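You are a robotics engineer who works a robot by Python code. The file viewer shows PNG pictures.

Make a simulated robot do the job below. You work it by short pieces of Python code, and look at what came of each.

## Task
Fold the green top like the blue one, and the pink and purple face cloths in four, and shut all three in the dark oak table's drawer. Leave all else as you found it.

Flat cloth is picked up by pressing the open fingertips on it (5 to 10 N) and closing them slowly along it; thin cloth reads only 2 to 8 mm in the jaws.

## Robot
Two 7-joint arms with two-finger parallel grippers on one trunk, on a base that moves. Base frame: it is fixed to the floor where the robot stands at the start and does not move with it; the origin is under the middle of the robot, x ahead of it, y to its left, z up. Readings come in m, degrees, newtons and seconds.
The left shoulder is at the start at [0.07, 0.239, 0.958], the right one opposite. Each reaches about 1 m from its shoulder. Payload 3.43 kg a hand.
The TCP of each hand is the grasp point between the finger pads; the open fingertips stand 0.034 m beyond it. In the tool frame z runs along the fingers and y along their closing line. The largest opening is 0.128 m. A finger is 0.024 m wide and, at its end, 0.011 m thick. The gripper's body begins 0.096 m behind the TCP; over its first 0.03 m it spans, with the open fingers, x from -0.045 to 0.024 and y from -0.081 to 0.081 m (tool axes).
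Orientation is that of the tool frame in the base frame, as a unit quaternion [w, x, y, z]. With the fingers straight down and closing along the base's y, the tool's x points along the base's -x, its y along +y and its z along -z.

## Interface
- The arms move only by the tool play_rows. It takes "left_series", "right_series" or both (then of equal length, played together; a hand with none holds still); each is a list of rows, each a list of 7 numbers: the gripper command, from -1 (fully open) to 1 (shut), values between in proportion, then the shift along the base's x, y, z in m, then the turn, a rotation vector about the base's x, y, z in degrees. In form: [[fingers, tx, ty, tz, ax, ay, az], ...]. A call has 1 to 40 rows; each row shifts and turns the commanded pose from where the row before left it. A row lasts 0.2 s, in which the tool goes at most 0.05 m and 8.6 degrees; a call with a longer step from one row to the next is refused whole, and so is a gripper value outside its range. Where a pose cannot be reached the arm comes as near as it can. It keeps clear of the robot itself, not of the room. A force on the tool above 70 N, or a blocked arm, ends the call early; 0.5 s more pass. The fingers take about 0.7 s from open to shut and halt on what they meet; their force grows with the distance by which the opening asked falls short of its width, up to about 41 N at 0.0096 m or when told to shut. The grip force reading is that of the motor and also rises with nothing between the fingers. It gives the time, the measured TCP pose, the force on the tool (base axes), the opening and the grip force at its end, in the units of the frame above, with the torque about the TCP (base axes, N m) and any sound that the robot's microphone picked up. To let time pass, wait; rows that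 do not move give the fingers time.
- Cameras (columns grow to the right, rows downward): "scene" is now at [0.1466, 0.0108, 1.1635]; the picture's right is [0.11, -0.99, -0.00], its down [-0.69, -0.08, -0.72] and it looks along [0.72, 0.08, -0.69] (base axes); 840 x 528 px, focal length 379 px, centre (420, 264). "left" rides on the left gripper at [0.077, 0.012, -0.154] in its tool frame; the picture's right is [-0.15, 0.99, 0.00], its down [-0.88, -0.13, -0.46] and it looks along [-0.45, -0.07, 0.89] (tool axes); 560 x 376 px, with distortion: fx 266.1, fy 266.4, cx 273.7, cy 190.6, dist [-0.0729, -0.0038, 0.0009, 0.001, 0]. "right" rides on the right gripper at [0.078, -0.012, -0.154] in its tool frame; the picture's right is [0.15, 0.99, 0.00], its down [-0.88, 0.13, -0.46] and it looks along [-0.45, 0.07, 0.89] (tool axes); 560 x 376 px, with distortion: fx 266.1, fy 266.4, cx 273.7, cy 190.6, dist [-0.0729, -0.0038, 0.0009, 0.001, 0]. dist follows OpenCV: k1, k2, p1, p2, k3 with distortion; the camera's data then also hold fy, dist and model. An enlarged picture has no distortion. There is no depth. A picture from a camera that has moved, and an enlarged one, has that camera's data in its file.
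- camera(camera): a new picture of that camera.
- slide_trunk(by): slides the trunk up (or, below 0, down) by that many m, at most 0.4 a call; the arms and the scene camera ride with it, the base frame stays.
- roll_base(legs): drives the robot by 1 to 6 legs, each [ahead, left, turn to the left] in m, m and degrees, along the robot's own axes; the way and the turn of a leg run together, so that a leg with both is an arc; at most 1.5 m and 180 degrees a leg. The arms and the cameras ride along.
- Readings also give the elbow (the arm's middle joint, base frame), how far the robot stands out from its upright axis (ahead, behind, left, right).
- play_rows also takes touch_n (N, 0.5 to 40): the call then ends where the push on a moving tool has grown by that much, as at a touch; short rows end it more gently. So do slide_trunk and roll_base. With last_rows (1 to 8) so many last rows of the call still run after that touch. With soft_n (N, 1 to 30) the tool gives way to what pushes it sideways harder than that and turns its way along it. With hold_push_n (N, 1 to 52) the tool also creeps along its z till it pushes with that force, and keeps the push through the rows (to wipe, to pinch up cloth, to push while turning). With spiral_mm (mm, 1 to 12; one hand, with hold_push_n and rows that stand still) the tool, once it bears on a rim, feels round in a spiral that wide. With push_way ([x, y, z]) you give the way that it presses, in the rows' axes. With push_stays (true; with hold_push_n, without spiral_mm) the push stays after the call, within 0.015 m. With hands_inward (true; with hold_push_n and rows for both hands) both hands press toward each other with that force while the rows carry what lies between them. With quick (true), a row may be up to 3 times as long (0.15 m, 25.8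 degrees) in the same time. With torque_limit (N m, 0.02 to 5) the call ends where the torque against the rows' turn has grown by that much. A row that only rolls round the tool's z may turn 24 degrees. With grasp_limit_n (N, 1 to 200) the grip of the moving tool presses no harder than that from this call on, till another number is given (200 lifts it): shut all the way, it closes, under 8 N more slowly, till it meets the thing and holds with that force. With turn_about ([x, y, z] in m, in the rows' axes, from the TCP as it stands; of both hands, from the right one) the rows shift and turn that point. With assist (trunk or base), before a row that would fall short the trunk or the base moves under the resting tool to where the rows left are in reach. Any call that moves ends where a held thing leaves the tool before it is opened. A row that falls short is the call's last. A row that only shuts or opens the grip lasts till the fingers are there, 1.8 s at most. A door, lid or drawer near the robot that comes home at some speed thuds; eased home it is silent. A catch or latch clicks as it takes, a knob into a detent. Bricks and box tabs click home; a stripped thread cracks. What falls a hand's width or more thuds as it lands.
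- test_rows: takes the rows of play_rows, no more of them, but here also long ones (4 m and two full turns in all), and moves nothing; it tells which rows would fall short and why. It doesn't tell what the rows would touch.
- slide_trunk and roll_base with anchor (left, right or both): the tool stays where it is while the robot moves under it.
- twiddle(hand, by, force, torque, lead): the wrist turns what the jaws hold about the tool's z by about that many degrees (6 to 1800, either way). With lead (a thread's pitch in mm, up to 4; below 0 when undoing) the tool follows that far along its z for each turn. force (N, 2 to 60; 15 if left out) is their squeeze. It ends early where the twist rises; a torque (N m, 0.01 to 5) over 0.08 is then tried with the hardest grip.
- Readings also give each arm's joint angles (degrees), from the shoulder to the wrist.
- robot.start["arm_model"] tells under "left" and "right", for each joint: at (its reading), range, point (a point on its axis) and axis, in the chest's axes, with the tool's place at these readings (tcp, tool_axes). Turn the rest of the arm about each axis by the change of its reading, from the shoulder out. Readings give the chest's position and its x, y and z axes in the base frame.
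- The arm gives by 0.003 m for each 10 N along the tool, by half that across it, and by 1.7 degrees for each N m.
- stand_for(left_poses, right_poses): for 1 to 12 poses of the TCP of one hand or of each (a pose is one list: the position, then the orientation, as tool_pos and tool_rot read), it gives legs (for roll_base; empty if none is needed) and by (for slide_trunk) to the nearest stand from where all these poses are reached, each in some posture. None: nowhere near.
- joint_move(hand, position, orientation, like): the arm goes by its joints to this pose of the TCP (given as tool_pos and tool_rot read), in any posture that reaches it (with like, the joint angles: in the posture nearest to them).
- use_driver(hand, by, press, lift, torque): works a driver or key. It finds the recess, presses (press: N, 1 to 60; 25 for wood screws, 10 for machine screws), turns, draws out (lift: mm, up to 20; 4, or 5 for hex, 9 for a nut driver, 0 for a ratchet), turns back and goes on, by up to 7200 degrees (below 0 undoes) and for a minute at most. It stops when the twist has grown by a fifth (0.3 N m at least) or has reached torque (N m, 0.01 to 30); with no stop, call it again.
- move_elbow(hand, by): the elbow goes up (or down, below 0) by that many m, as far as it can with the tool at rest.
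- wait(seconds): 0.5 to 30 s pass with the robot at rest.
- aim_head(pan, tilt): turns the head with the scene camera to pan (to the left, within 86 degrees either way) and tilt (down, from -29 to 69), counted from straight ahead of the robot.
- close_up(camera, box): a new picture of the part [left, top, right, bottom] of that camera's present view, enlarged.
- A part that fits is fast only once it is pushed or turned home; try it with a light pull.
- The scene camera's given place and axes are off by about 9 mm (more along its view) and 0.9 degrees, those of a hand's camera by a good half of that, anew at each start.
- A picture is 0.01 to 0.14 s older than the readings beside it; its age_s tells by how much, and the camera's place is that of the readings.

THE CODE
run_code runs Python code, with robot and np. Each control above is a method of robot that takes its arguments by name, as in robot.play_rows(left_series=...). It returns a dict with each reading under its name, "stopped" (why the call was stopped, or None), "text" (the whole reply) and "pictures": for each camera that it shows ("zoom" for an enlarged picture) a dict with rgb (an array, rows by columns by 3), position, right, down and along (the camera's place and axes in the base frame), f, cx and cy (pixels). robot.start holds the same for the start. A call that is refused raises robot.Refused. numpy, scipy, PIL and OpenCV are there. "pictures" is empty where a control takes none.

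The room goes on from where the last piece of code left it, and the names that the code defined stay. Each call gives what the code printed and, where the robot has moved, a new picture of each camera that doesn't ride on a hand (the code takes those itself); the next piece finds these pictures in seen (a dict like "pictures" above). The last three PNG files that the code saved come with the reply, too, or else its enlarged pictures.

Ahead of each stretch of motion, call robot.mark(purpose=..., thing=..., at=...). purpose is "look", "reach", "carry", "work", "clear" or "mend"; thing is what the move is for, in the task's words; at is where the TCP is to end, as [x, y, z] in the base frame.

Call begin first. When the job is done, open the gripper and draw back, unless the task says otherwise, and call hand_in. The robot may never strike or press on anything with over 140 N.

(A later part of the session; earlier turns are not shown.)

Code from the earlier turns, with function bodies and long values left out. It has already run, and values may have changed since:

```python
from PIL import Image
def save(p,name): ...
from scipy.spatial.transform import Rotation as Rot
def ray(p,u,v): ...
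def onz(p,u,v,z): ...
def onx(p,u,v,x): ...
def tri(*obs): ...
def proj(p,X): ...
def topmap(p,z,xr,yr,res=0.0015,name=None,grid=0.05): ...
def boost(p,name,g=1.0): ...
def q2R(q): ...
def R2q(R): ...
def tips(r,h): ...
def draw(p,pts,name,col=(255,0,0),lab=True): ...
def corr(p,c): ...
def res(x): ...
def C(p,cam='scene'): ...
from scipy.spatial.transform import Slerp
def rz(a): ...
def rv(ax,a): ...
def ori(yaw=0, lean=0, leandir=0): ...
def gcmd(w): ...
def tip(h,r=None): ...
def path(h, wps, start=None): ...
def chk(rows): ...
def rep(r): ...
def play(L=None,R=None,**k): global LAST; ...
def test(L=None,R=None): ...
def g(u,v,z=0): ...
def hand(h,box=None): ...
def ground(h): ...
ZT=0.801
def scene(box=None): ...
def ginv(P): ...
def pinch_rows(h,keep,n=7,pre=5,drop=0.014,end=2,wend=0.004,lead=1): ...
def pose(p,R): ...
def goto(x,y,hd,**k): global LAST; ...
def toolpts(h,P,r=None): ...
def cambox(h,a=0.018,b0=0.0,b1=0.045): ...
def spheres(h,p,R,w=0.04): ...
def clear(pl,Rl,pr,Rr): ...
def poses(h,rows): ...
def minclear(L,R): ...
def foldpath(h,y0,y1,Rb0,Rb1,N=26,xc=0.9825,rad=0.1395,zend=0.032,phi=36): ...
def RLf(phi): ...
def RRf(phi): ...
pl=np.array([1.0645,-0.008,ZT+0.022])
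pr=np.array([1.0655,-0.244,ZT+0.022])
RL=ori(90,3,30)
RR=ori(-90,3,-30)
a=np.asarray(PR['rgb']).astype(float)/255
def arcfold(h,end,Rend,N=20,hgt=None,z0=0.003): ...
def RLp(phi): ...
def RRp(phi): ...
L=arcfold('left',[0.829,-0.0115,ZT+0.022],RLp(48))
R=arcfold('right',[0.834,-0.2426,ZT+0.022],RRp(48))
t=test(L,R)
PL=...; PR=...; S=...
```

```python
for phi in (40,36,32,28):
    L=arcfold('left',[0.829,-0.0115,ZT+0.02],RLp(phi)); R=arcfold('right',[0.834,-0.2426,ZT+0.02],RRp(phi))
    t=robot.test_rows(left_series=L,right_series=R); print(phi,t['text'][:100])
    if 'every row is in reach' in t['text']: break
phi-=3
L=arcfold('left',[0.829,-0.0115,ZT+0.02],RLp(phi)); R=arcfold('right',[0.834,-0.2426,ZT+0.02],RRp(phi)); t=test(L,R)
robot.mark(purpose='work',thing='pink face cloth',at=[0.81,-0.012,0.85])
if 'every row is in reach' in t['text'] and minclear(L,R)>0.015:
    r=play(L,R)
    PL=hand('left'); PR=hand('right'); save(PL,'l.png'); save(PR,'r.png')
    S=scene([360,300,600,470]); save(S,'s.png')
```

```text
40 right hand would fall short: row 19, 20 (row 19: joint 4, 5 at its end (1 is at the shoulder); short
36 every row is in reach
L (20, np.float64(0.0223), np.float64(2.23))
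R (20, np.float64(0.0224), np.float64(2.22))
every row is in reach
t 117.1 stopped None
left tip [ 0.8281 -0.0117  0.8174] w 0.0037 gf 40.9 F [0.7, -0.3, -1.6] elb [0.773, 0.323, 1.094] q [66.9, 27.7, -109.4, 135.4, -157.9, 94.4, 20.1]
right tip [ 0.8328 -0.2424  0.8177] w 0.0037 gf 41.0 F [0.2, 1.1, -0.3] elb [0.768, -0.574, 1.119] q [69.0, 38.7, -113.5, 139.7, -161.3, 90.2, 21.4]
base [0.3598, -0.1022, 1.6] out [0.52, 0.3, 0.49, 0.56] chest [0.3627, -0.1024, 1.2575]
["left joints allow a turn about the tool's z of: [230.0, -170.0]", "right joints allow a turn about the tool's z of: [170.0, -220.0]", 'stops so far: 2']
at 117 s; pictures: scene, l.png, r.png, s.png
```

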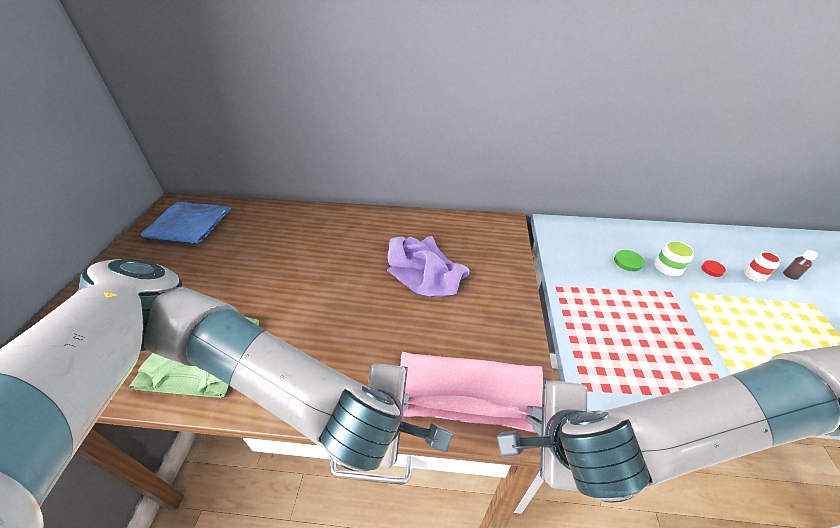

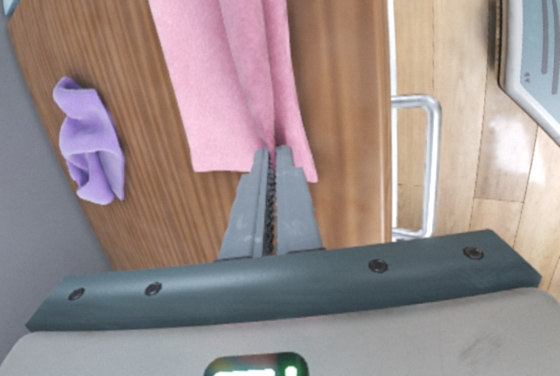

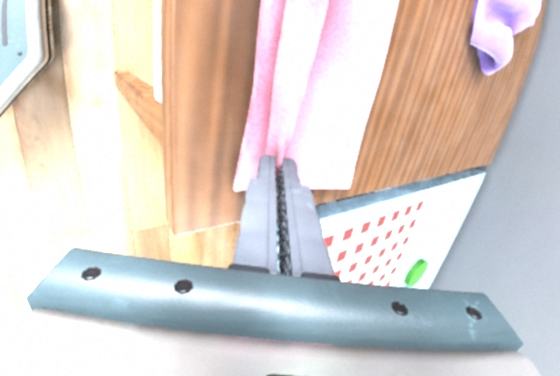

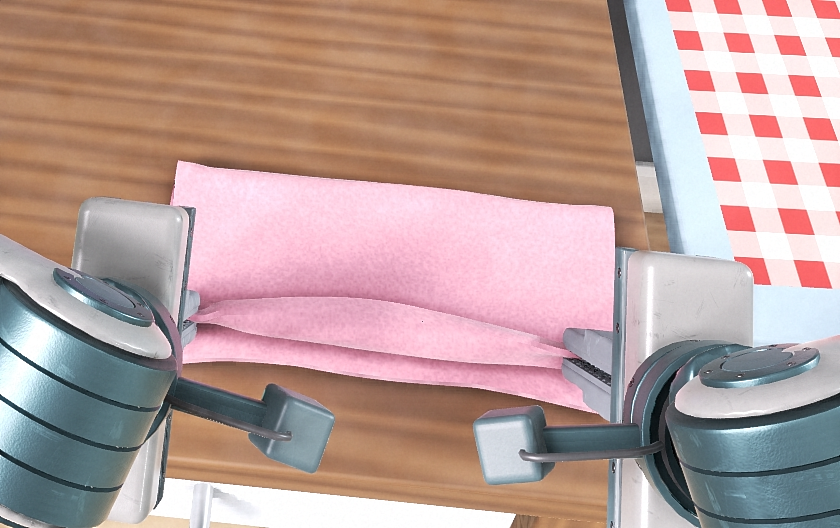

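```python
print(onz(PL,317,181,0.804),onz(PL,194,171,0.812),onz(PR,233,190,0.804),onz(PR,352,189,0.812))
L=path('left',[(1,[0.827,-0.0115,0.817],RLp(33),0),(4,[0.820,-0.0115,0.818],RLp(32),0.014),(8,[0.79,-0.0115,0.819],RLp(24),0.018),(13,[0.80,0.02,0.885],RLp(10),0.035)])
R=path('right',[(1,[0.832,-0.2426,0.817],RRp(33),0),(4,[0.825,-0.2426,0.818],RRp(31),0.014),(8,[0.795,-0.2426,0.819],RRp(22),0.018),(13,[0.82,-0.27,0.90],RRp(10),0.035)])
print(minclear(L,R)); t=test(L,R)
robot.mark(purpose='clear',thing='pink face cloth',at=[0.79,0.02,0.92])
if 'every row is in reach' in t['text'] and minclear(L,R)>0.015:
    r=play(L,R)
    PL=hand('left'); PR=hand('right'); save(PL,'l.png')
    S=scene([360,300,600,470]); save(S,'s.png')
```

```text
[0.8015 0.006  0.804 ] [0.9337 0.0051 0.812 ] [ 0.8062 -0.262   0.804 ] [ 0.9417 -0.274   0.812 ]
0.042
L (13, np.float64(0.0232), np.float64(2.8))
R (13, np.float64(0.0285), np.float64(2.4))
every row is in reach
t 120.2 stopped None
left tip [0.8005 0.0197 0.8851] w 0.0345 gf 0.0 F [0.7, 0.8, 0.4] elb [0.773, 0.372, 1.175] q [77.6, 35.3, -96.4, 135.3, -117.2, 86.2, 9.6]
right tip [ 0.8204 -0.2705  0.9004] w 0.0352 gf 0.0 F [-0.3, 0.4, -0.2] elb [0.76, -0.62, 1.226] q [85.5, 46.8, -102.8, 137.3, -114.6, 78.8, 5.2]
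base [0.3598, -0.1022, 1.6] out [0.51, 0.3, 0.53, 0.61] chest [0.363, -0.1024, 1.2574]
["left joints allow a turn about the tool's z of: [210.0, -180.0]", "right joints allow a turn about the tool's z of: [180.0, -190.0]", 'stops so far: 2']
at 120 s; pictures: scene, l.png, s.png
```

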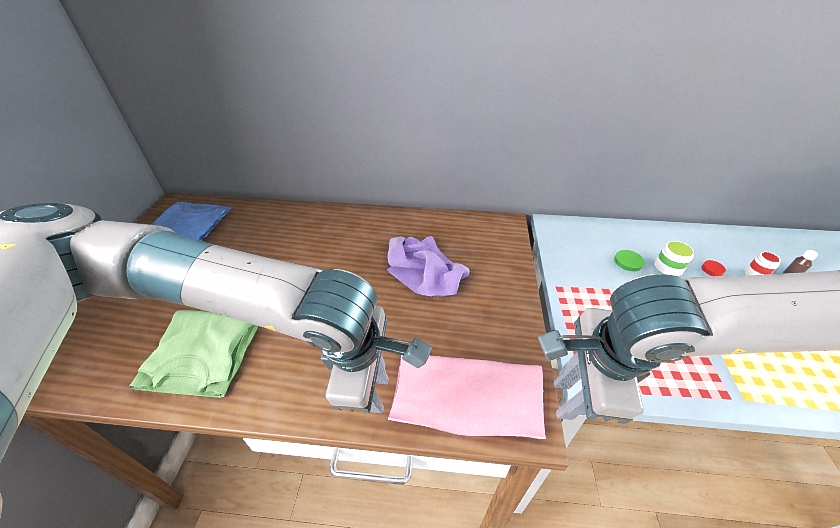

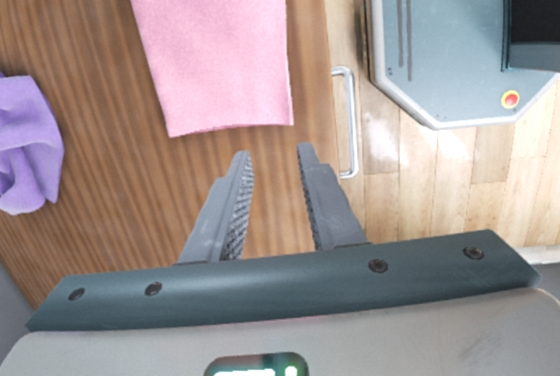

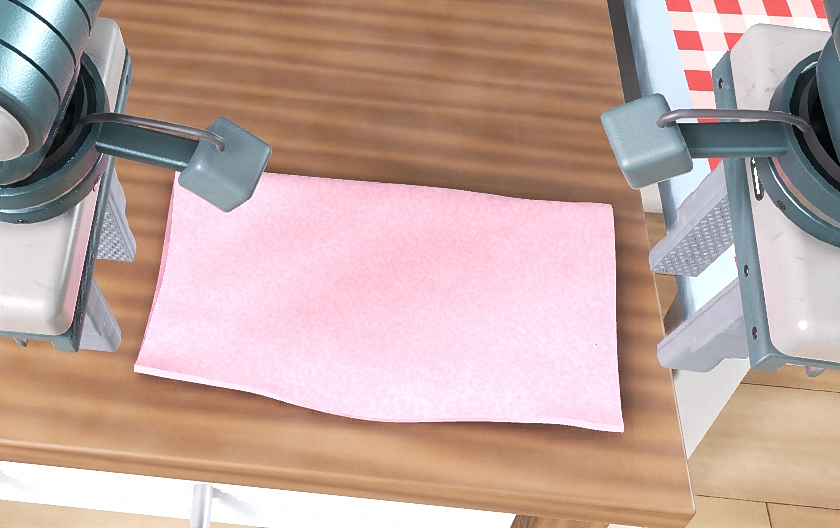

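```python
topmap(S,0.809,(0.75,1.0),(-0.32,0.08),res=0.0005,name='m.png',grid=0.02);
Z=hand('left',[140,60,330,170]); save(Z,'l.png')
Z=hand('right'); a=np.asarray(Z['rgb']).astype(float)/255; Image.fromarray((a**2*255).astype(np.uint8)).save('r.png')
```

```text
at 120 s; pictures: m.png, l.png, r.png
```

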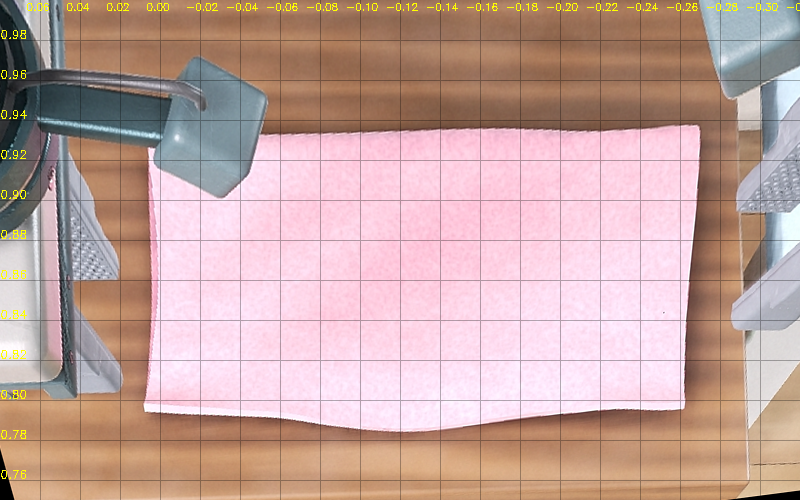

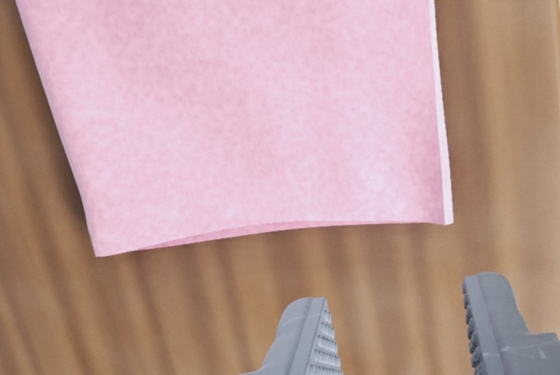

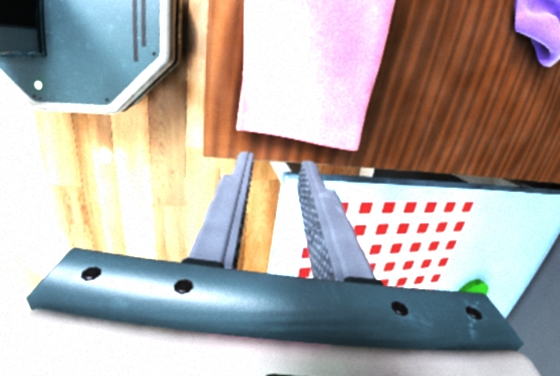

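```python
pr=np.array([0.857,-0.0095,ZT+0.026]); RR=ori(0,5,90)
robot.mark(purpose='reach',thing='pink face cloth',at=list(pr+[0,0,0.034]))
L=path('left',[(8,[0.95,0.20,0.96],ori(65,5,120),0.04),(17,[1.08,0.19,0.98],ori(40,8,180),0.04)])
R=path('right',[(13,pr+[0,-0.02,0.05],ori(-8,3,90),0.043),(17,pr,RR,0.043)])
print(minclear(L,R)); t=test(L,R)
if 'every row is in reach' in t['text'] and minclear(L,R)>0.015:
    r=play(L,R)
    PL=hand('left'); PR=hand('right'); save(PL,'l.png'); draw(PR,ground('right'),'r.png',lab=False)
```

```text
0.105
L (17, np.float64(0.0417), np.float64(3.2))
R (17, np.float64(0.0286), np.float64(6.35))
every row is in reach
t 124.8 stopped None
left tip [1.0796 0.1908 0.9794] w 0.0405 gf 0.3 F [1.1, 0.3, 0.1] elb [0.766, 0.395, 1.262] q [90.8, 39.1, -92.6, 83.7, -94.8, 81.6, -96.3]
right tip [ 0.8574 -0.009   0.827 ] w 0.0414 gf 0.0 F [0.0, -0.4, 0.2] elb [0.861, -0.3089, 1.204] q [84.0, 1.9, -108.0, 95.4, -97.8, 77.4, -82.6]
base [0.3598, -0.1022, 1.6] out [0.77, 0.3, 0.56, 0.31] chest [0.3642, -0.1002, 1.2582]
["left joints allow a turn about the tool's z of: [70.0, -270.0]", "right joints allow a turn about the tool's z of: [260.0, -90.0]", 'stops so far: 2']
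at 125 s; pictures: scene, l.png, r.png
```

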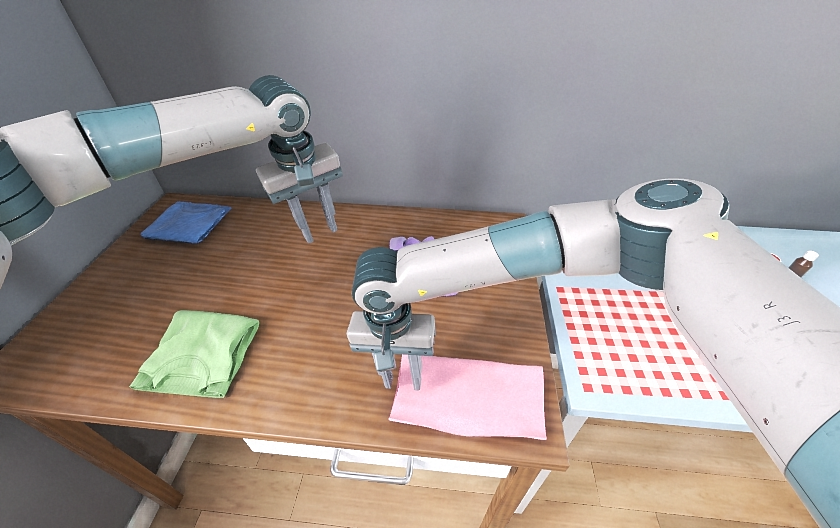

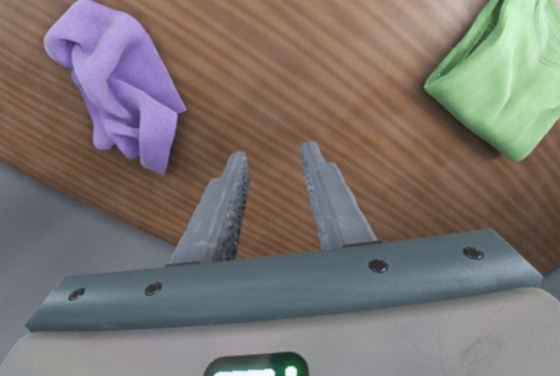

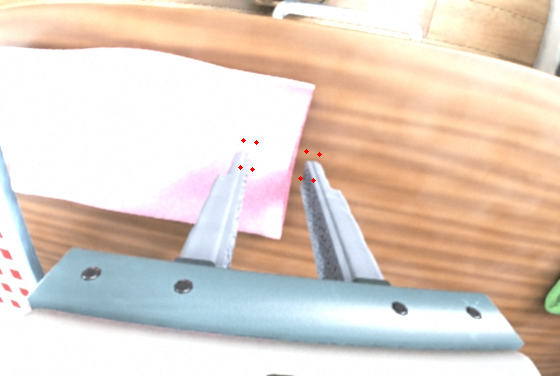

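```python
ZPL=hand('left',[20,0,220,190])
robot.mark(purpose='reach',thing='pink face cloth',at=[0.857,-0.027,0.837])
r=play(None,pinch_rows('right',-1,drop=0.015,wend=0.008),hold_push_n=7)
PR=hand('right',[170,50,390,240]); a=np.asarray(PR['rgb']).astype(float)/255; Image.fromarray((a**2*255).astype(np.uint8)).save('r.png')
S=scene([370,330,570,455]); save(S,'s.png'); save(ZPL,'l.png')
```

```text
t 128.2 stopped None
left tip [1.0798 0.19   0.9797] w 0.0405 gf 0.1 F [0.9, 0.1, -0.1] elb [0.767, 0.394, 1.262] q [90.8, 38.9, -92.6, 83.5, -94.7, 81.6, -96.4]
right tip [ 0.8571 -0.0262  0.8089] w 0.0066 gf 28.3 F [-0.1, 1.1, 9.5] elb [0.86, -0.324, 1.193] q [82.7, 3.9, -109.3, 96.5, -99.8, 76.0, -83.0]
base [0.3598, -0.1022, 1.6] out [0.77, 0.3, 0.56, 0.31] chest [0.3634, -0.1003, 1.2582]
["right joints allow a turn about the tool's z of: [270.0, -90.0]", 'stops so far: 2']
at 128 s; pictures: scene, r.png, s.png, l.png
```

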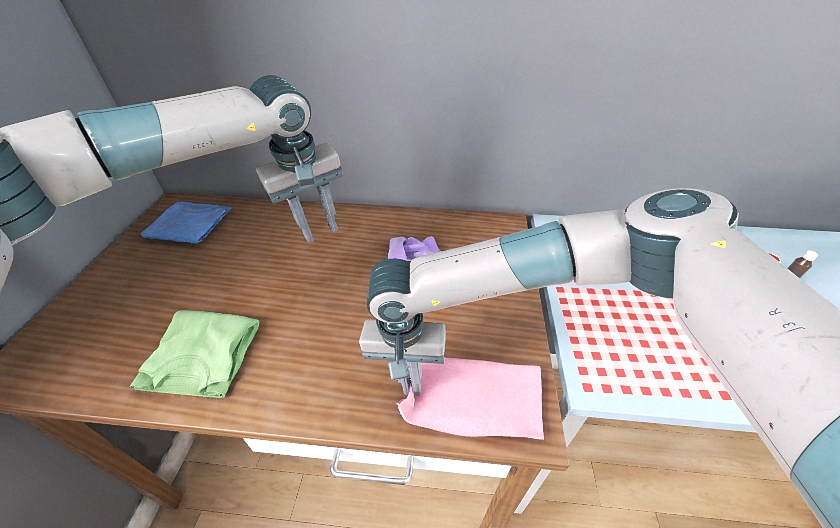

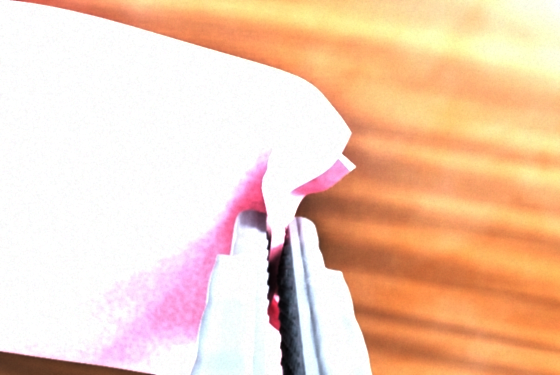

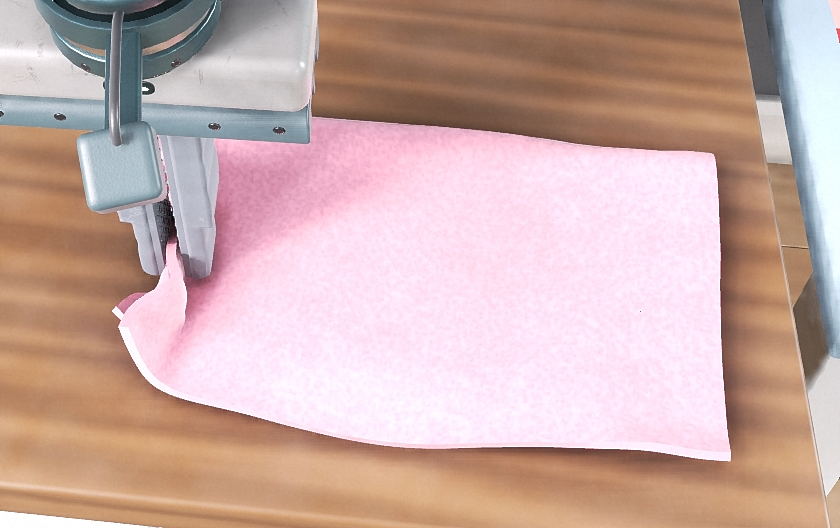

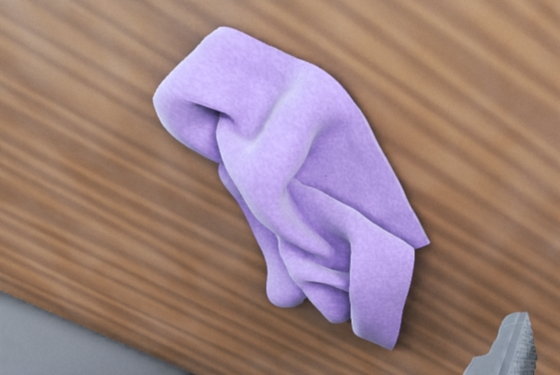

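```python
print(onz(S,730,456,0.809),onz(S,714,153,0.809))
R=arcfold('right',[0.859,-0.223,ZT+0.028],ori(0,48,-90),N=20,hgt=0.085)
t=test(None,R)
robot.mark(purpose='work',thing='pink face cloth',at=[0.859,-0.248,0.852])
if 'every row is in reach' in t['text']:
    r=play(None,R)
    PR=hand('right'); a=np.asarray(PR['rgb']).astype(float)/255; Image.fromarray((a**2*255).astype(np.uint8)).save('r.png')
    S=scene([420,320,620,455]); save(S,'s.png')
```

```text
[ 0.7974 -0.2582  0.809 ] [ 0.9371 -0.2653  0.809 ]
R (20, np.float64(0.0211), np.float64(3.29))
every row is in reach
t 133.6 stopped None
left tip [1.0799 0.189  0.9802] w 0.0405 gf 0.0 F [0.3, 0.5, 1.0] elb [0.767, 0.394, 1.262] q [90.7, 39.0, -92.6, 83.4, -94.7, 81.5, -96.5]
right tip [ 0.858  -0.2237  0.8253] w 0.0064 gf 27.0 F [1.1, 0.4, 1.4] elb [0.671, -0.677, 1.136] q [61.8, 57.8, -93.7, 110.6, -73.0, 34.2, -148.1]
base [0.3598, -0.1022, 1.6] out [0.77, 0.3, 0.56, 0.66] chest [0.3635, -0.1023, 1.2586]
["right joints allow a turn about the tool's z of: [360.0, -20.0]", 'stops so far: 2']
at 134 s; pictures: scene, r.png, s.png
```

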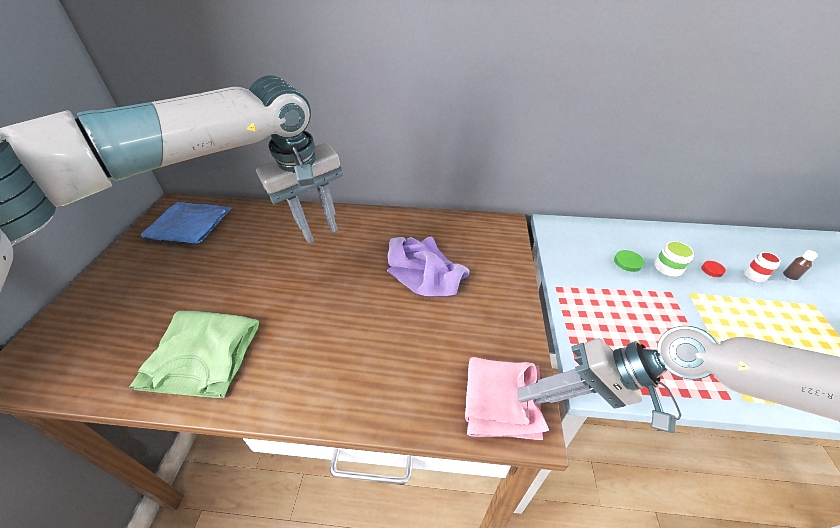

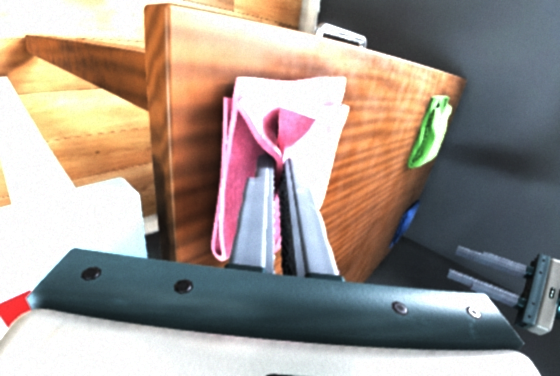

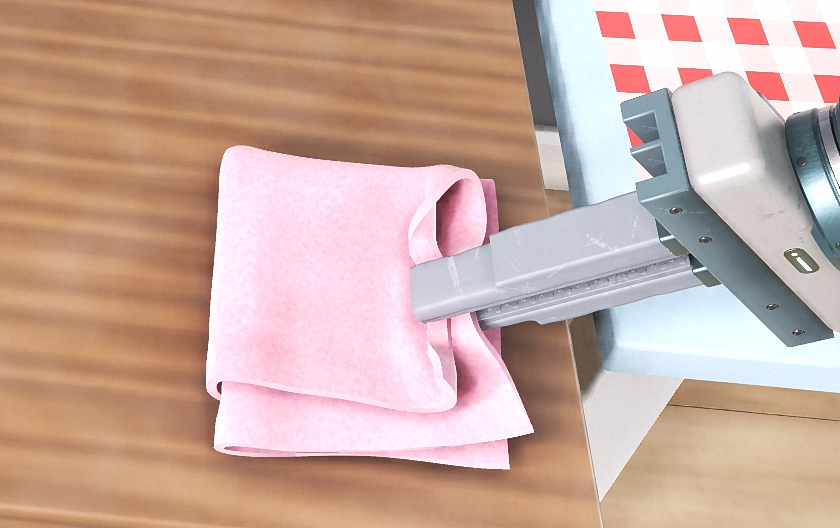

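```python
RRe=tip('right')[1]
R=path('right',[(1,[0.858,-0.225,0.826],RRe,0),(4,[0.856,-0.231,0.828],RRe,0.018),(9,[0.848,-0.268,0.831],ori(0,44,-90),0.022),(15,[0.88,-0.28,0.92],ori(-10,20,-90),0.04)])
t=test(None,R)
robot.mark(purpose='clear',thing='pink face cloth',at=[0.88,-0.29,0.95])
if 'every row is in reach' in t['text']:
    r=play(None,R)
    PR=hand('right'); a=np.asarray(PR['rgb']).astype(float)/255; Image.fromarray((a**2*255).astype(np.uint8)).save('r.png')
    S=scene([420,320,620,455]); save(S,'s.png')
```

```text
R (15, np.float64(0.0247), np.float64(4.33))
every row is in reach
t 137.9 stopped None
left tip [1.08   0.1892 0.9802] w 0.0405 gf 0.1 F [1.1, 0.2, 0.4] elb [0.766, 0.395, 1.262] q [90.8, 39.0, -92.6, 83.5, -94.7, 81.6, -96.4]
right tip [ 0.8811 -0.28    0.9196] w 0.0394 gf 0.0 F [0.2, 0.2, 0.5] elb [0.716, -0.664, 1.236] q [86.3, 55.3, -99.1, 119.6, -89.5, 62.2, -105.9]
base [0.3598, -0.1022, 1.6] out [0.77, 0.3, 0.56, 0.65] chest [0.3637, -0.1022, 1.2576]
["right joints allow a turn about the tool's z of: [270.0, -60.0]", 'stops so far: 2']
at 138 s; pictures: scene, r.png, s.png
```

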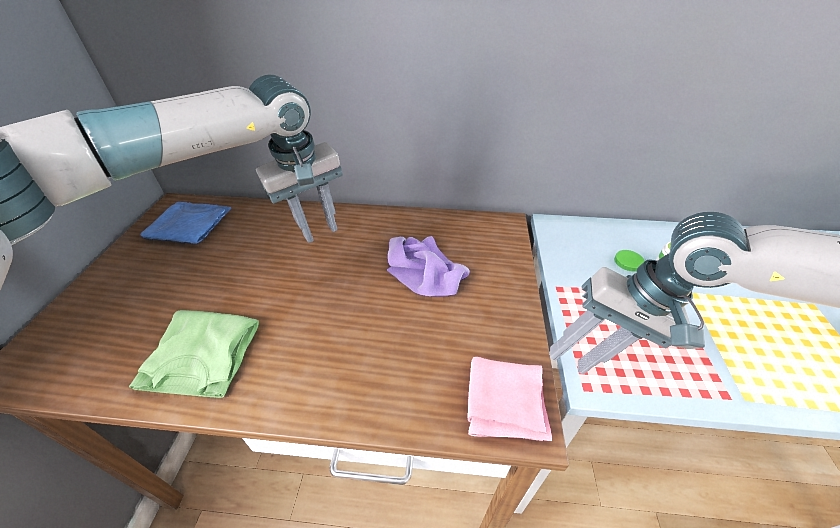

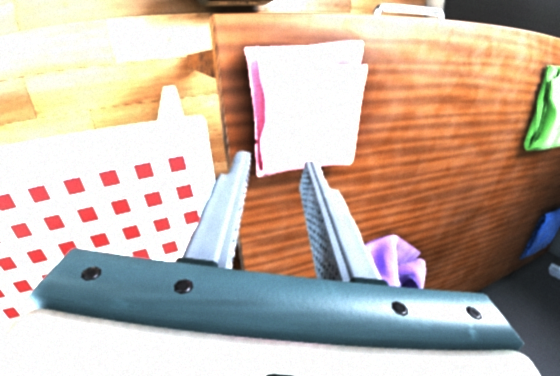

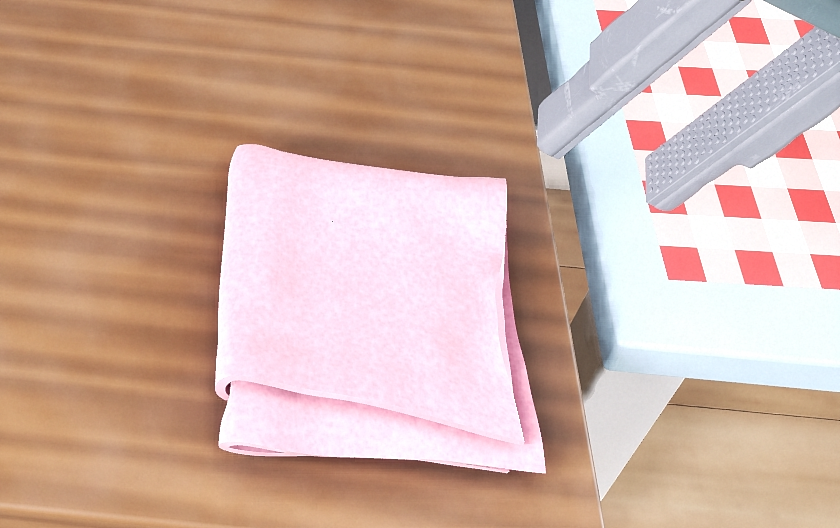

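```python
topmap(S,0.812,(0.75,1.0),(-0.32,-0.08),res=0.0005,name='m.png',grid=0.02);
ZP=scene([375,225,485,305]); save(ZP,'s.png')
ZPL=hand('left',[30,0,210,185]); save(ZPL,'l.png')
```

```text
at 138 s; pictures: m.png, s.png, l.png
```

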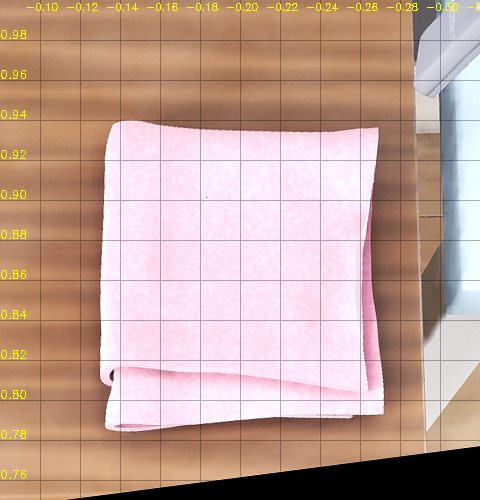

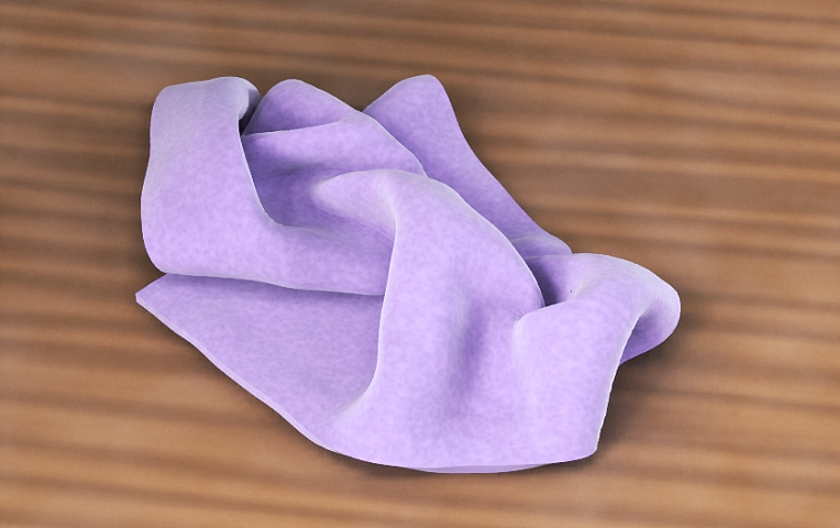

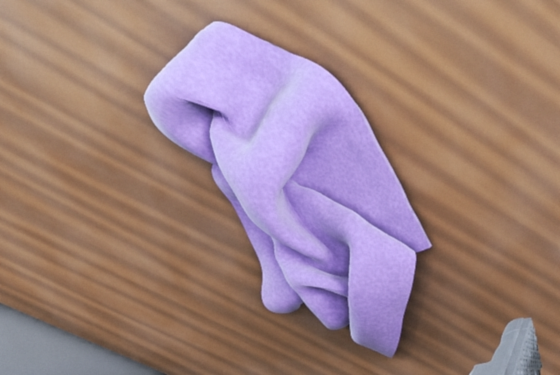

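```python
print(tri((ZP,136,296),(ZPL,431,247)))
print(tri((ZP,597,455),(ZPL,217,22)))
print(tri((ZP,160,272),(ZPL,416,254)))
print(tri((ZP,158,92),(ZPL,393,357)))
robot.mark(purpose='reach',thing='purple face cloth',at=[1.15,0.07,0.86])
r=goto(0.435,-0.03,2.0)
ZP2=scene([415,250,545,345]); save(ZP2,'s.png')
PL=hand('left'); PR=hand('right'); save(PL,'l.png'); save(PR,'r.png')
```

```text
(array([1.1685, 0.0827, 0.8017]), [0.0, 0.0])
(array([ 1.1097, -0.0933,  0.8002]), [0.002, 0.002])
(array([1.1788, 0.0751, 0.8055]), [0.0001, 0.0001])
(array([1.2769, 0.0929, 0.8129]), [0.002, 0.002])
t 139.9 stopped None
left tip [1.153  0.2679 0.9802] w 0.0405 gf 0.1 F [0.6, 0.4, -0.1] elb [0.838, 0.471, 1.262] q [90.9, 39.0, -92.7, 83.5, -94.8, 81.7, -96.8]
right tip [ 0.9577 -0.2029  0.9196] w 0.0394 gf 0.0 F [0.1, 0.3, 0.4] elb [0.795, -0.588, 1.235] q [86.3, 55.3, -99.1, 119.5, -89.5, 62.2, -106.0]
base [0.4357, -0.0272, 2.0] out [0.77, 0.3, 0.56, 0.65] chest [0.4389, -0.0288, 1.2576]
['stops so far: 2']
at 140 s; pictures: scene, s.png, l.png, r.png
```

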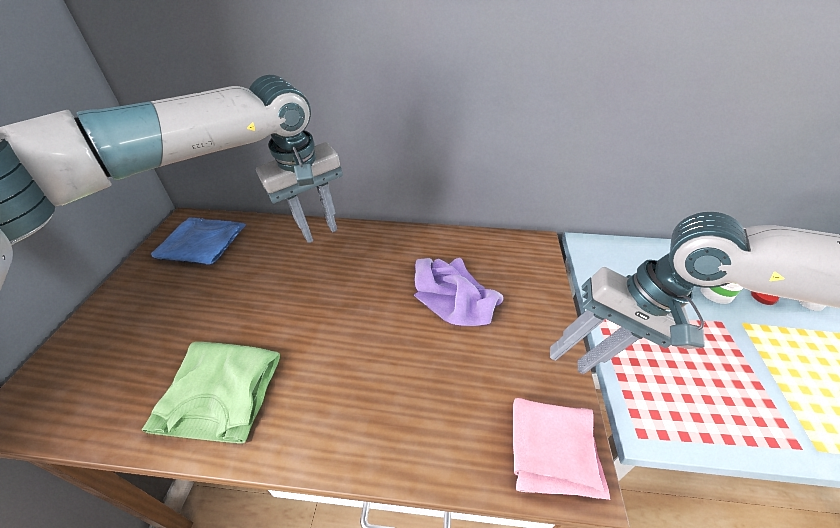

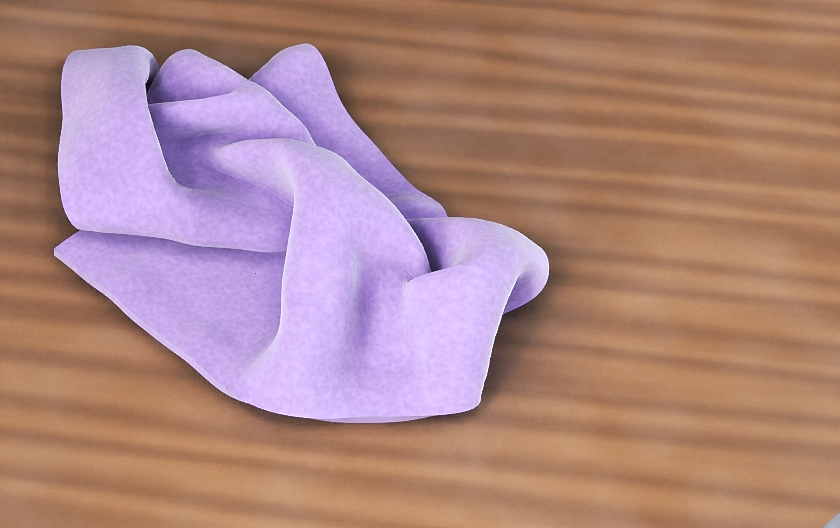

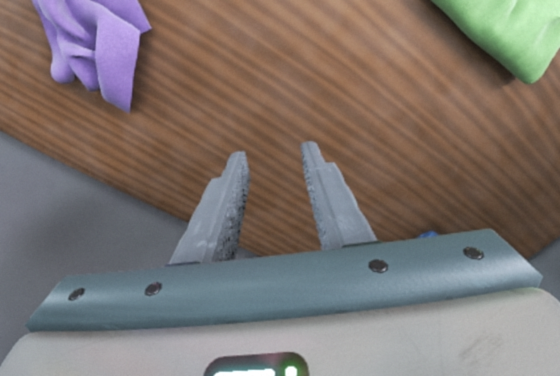

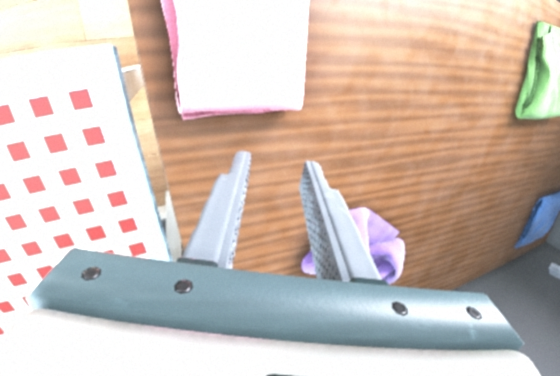

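```python
topmap(ZP2,0.805,(1.08,1.32),(-0.14,0.12),res=0.0004,name='m.png',grid=0.02);
ZL2=hand('left',[20,0,180,120]); save(ZL2,'l.png')
topmap(ZPL,0.805,(1.08,1.32),(-0.14,0.12),res=0.0004,name='m2.png',grid=0.02);
```

```text
at 140 s; pictures: m.png, l.png, m2.png
```

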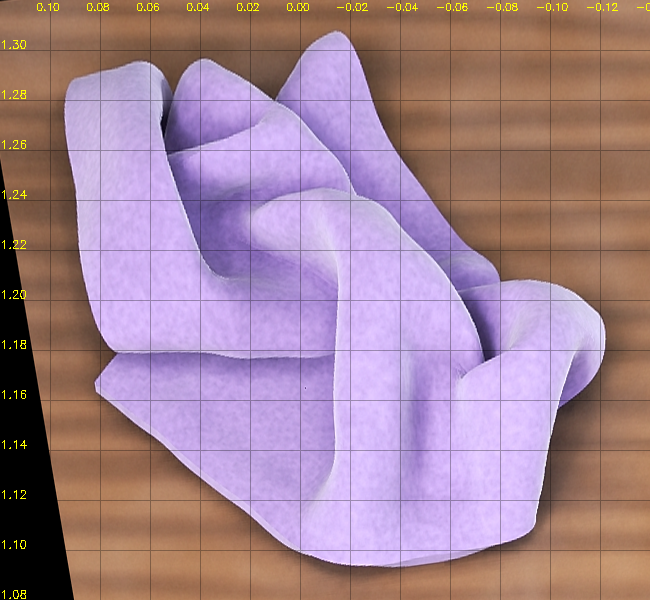

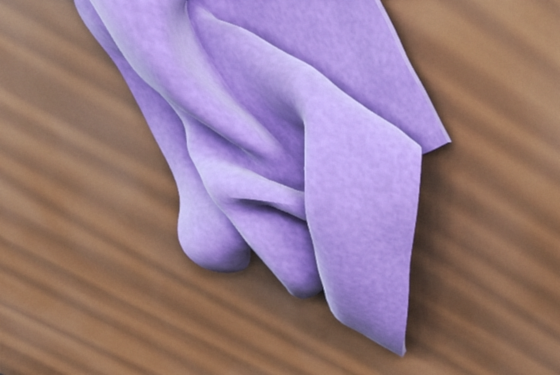

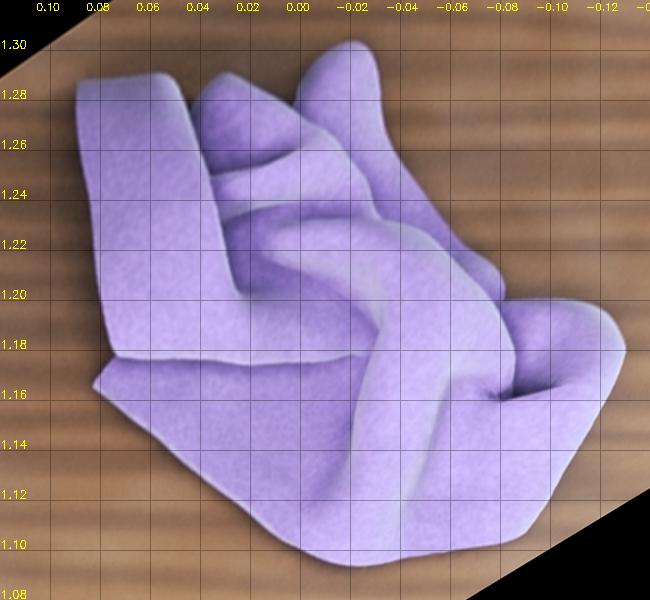

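```python
pl=np.array([1.162,0.070,ZT+0.024]); RL=ori(0,3,90)
robot.mark(purpose='reach',thing='purple face cloth',at=list(pl+[0,0,0.034]))
L=path('left',[(8,pl+[-0.008,0.02,0.06],ori(6,4,110),0.04),(12,pl,RL,0.04)])
t=test(L,None)
if 'every row is in reach' in t['text']:
    r=play(L,None)
    PL=hand('left',[150,50,410,230]); draw(PL,ground('left'),'l.png',lab=False)
```

```text
L (12, np.float64(0.0338), np.float64(4.37))
every row is in reach
t 143.9 stopped None
left tip [1.162  0.0716 0.8244] w 0.0405 gf 0.1 F [0.7, 1.0, 1.2] elb [0.906, 0.301, 1.171] q [78.4, 14.0, -94.7, 61.2, -94.3, 75.7, -134.3]
right tip [ 0.9577 -0.2034  0.9195] w 0.0394 gf 0.1 F [0.2, 0.3, 0.8] elb [0.795, -0.588, 1.236] q [86.3, 55.3, -99.1, 119.6, -89.5, 62.2, -105.9]
base [0.4358, -0.0272, 2.0] out [0.79, 0.3, 0.39, 0.65] chest [0.4393, -0.0296, 1.2576]
["left joints allow a turn about the tool's z of: [30.0, -310.0]", 'stops so far: 2']
at 144 s; pictures: scene, l.png
```

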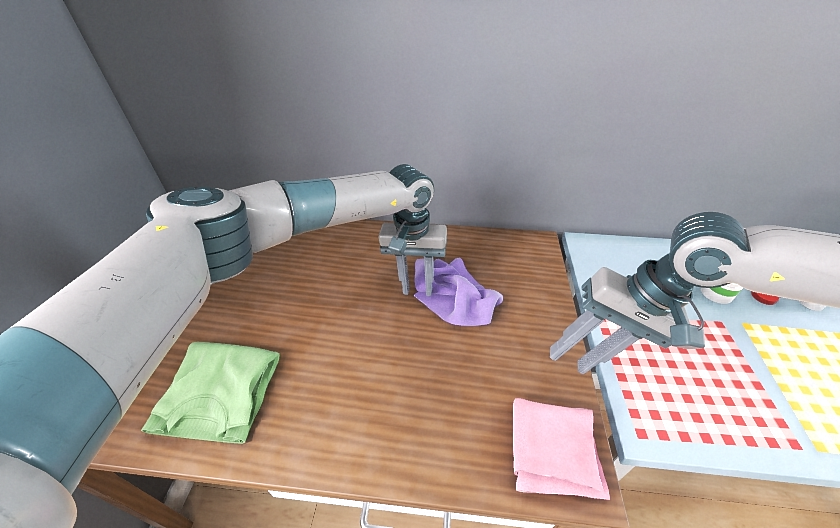

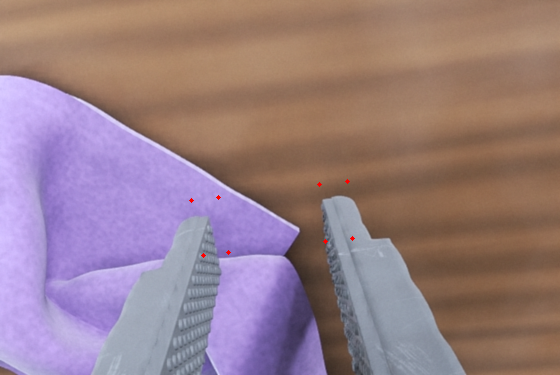

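```python
L=pinch_rows('left',-1,drop=0.014); L[0][1]=-0.002; L[0][2]=-0.003
robot.mark(purpose='reach',thing='purple face cloth',at=[1.16,0.05,0.837])
r=play(L,None,hold_push_n=7)
PL=hand('left',[170,70,390,220]); save(PL,'l.png')
```

```text
t 147.3 stopped None
left tip [1.1609 0.0512 0.805 ] w 0.0029 gf 38.6 F [0.6, 3.3, 6.3] elb [0.907, 0.28, 1.159] q [76.9, 11.2, -95.2, 58.4, -95.2, 74.3, -133.9]
right tip [ 0.9574 -0.2034  0.9196] w 0.0394 gf 0.1 F [0.0, 0.4, 0.6] elb [0.795, -0.588, 1.235] q [86.3, 55.2, -99.1, 119.5, -89.5, 62.2, -106.0]
base [0.4358, -0.0272, 2.0] out [0.78, 0.3, 0.37, 0.65] chest [0.4385, -0.0297, 1.2576]
["left joints allow a turn about the tool's z of: [30.0, -310.0]", 'stops so far: 2']
at 147 s; pictures: scene, l.png
```

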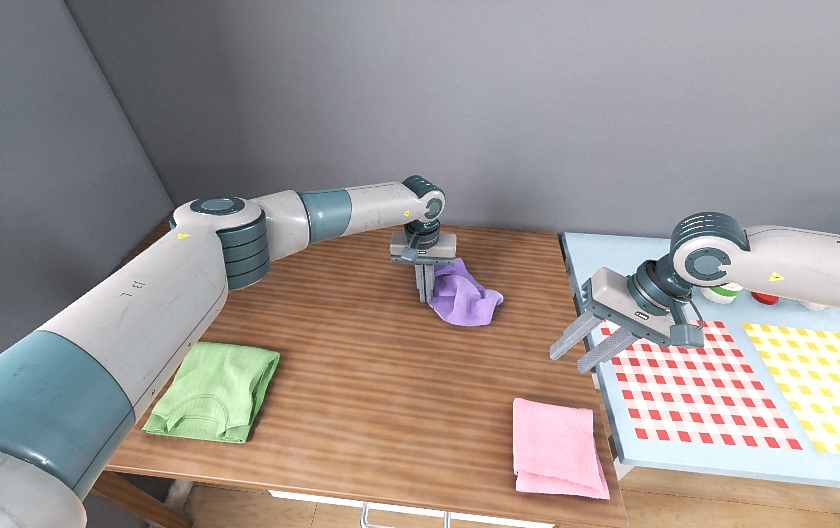

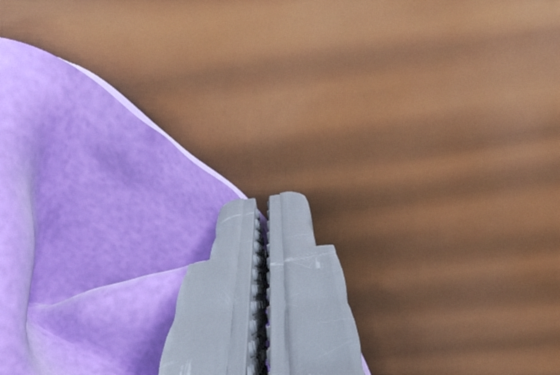

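```python
L=path('left',[(5,[1.15,0.06,0.86],ori(0,2,120),0),(20,[1.10,0.08,1.19],ori(0,12,170),0)])
t=test(L,None)
robot.mark(purpose='work',thing='purple face cloth',at=[1.093,0.08,1.223])
if 'every row is in reach' in t['text']:
    r=play(L,None)
    PL=hand('left'); save(PL,'l.png')
    S=scene([300,60,560,340]); save(S,'s.png')
    PR=hand('right'); save(PR,'r.png')
```

```text
L (20, np.float64(0.03), np.float64(0.72))
every row is in reach
t 152.2 stopped None
left tip [1.0994 0.0784 1.1874] w 0.0026 gf 38.2 F [0.3, 0.9, -0.9] elb [0.875, 0.373, 1.377] q [106.7, 24.1, -84.8, 89.5, -84.5, 95.1, -116.2]
right tip [ 0.9577 -0.2032  0.9194] w 0.0394 gf 0.1 F [0.2, 0.1, 0.5] elb [0.795, -0.588, 1.236] q [86.3, 55.2, -99.1, 119.5, -89.6, 62.1, -105.9]
base [0.4358, -0.0272, 2.0] out [0.69, 0.3, 0.46, 0.65] chest [0.4391, -0.0294, 1.2582]
["left joints allow a turn about the tool's z of: [50.0, -290.0]", 'stops so far: 2']
at 153 s; pictures: scene, l.png, s.png, r.png
```

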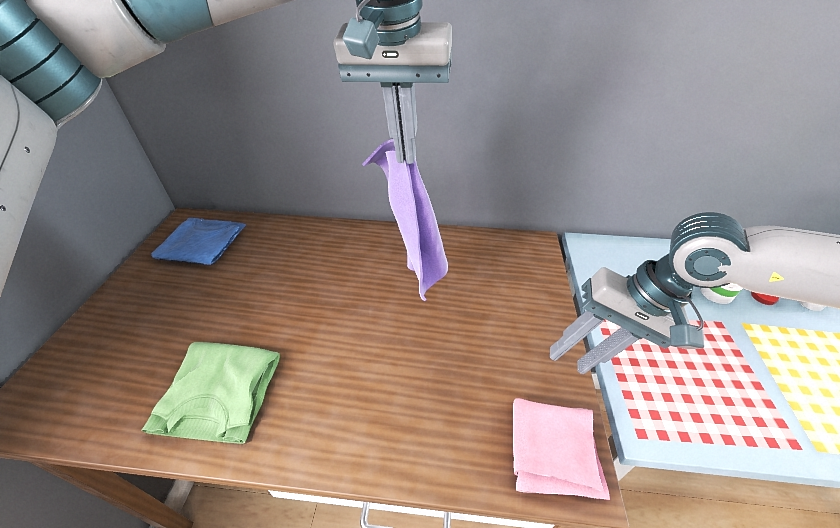

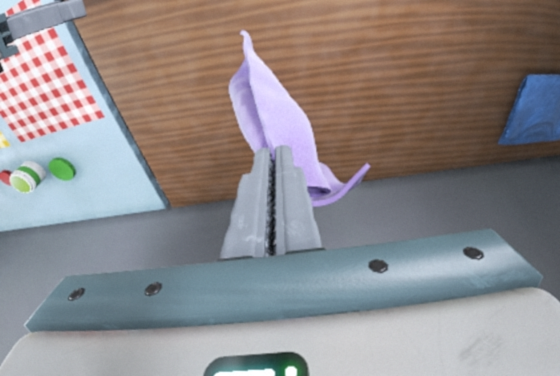

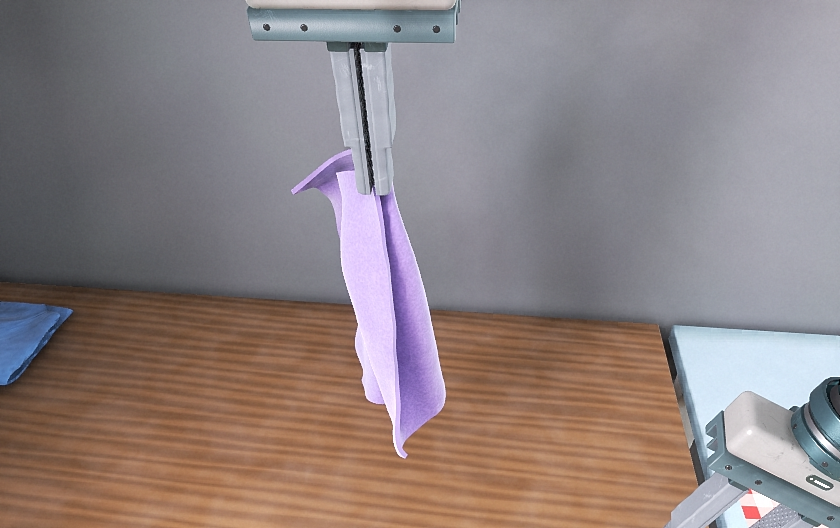

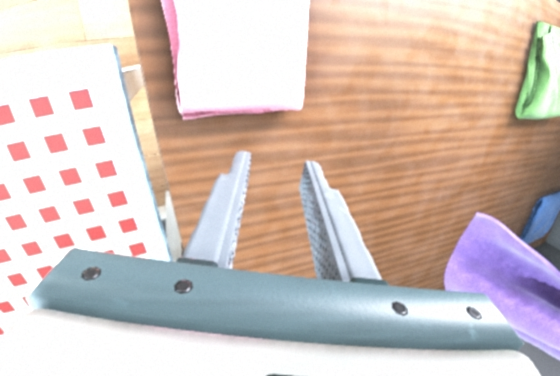

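```python
ZH=scene([345,120,455,200]); save(ZH,'a.png')
ZHb=scene([370,200,490,310]); save(ZHb,'b.png')
ZHL=hand('left',[190,20,400,230]); save(ZHL,'c.png')
print('top corner',tri((S,291,192),(PL,368,165)))
print('bottom corner',tri((S,405,457),(PL,243,31)))
```

```text
top corner (array([1.1333, 0.1583, 1.1569]), [0.0008, 0.0008])
bottom corner (array([1.038 , 0.044 , 0.9349]), [0.0024, 0.0024])
at 155 s; pictures: a.png, b.png, c.png
```

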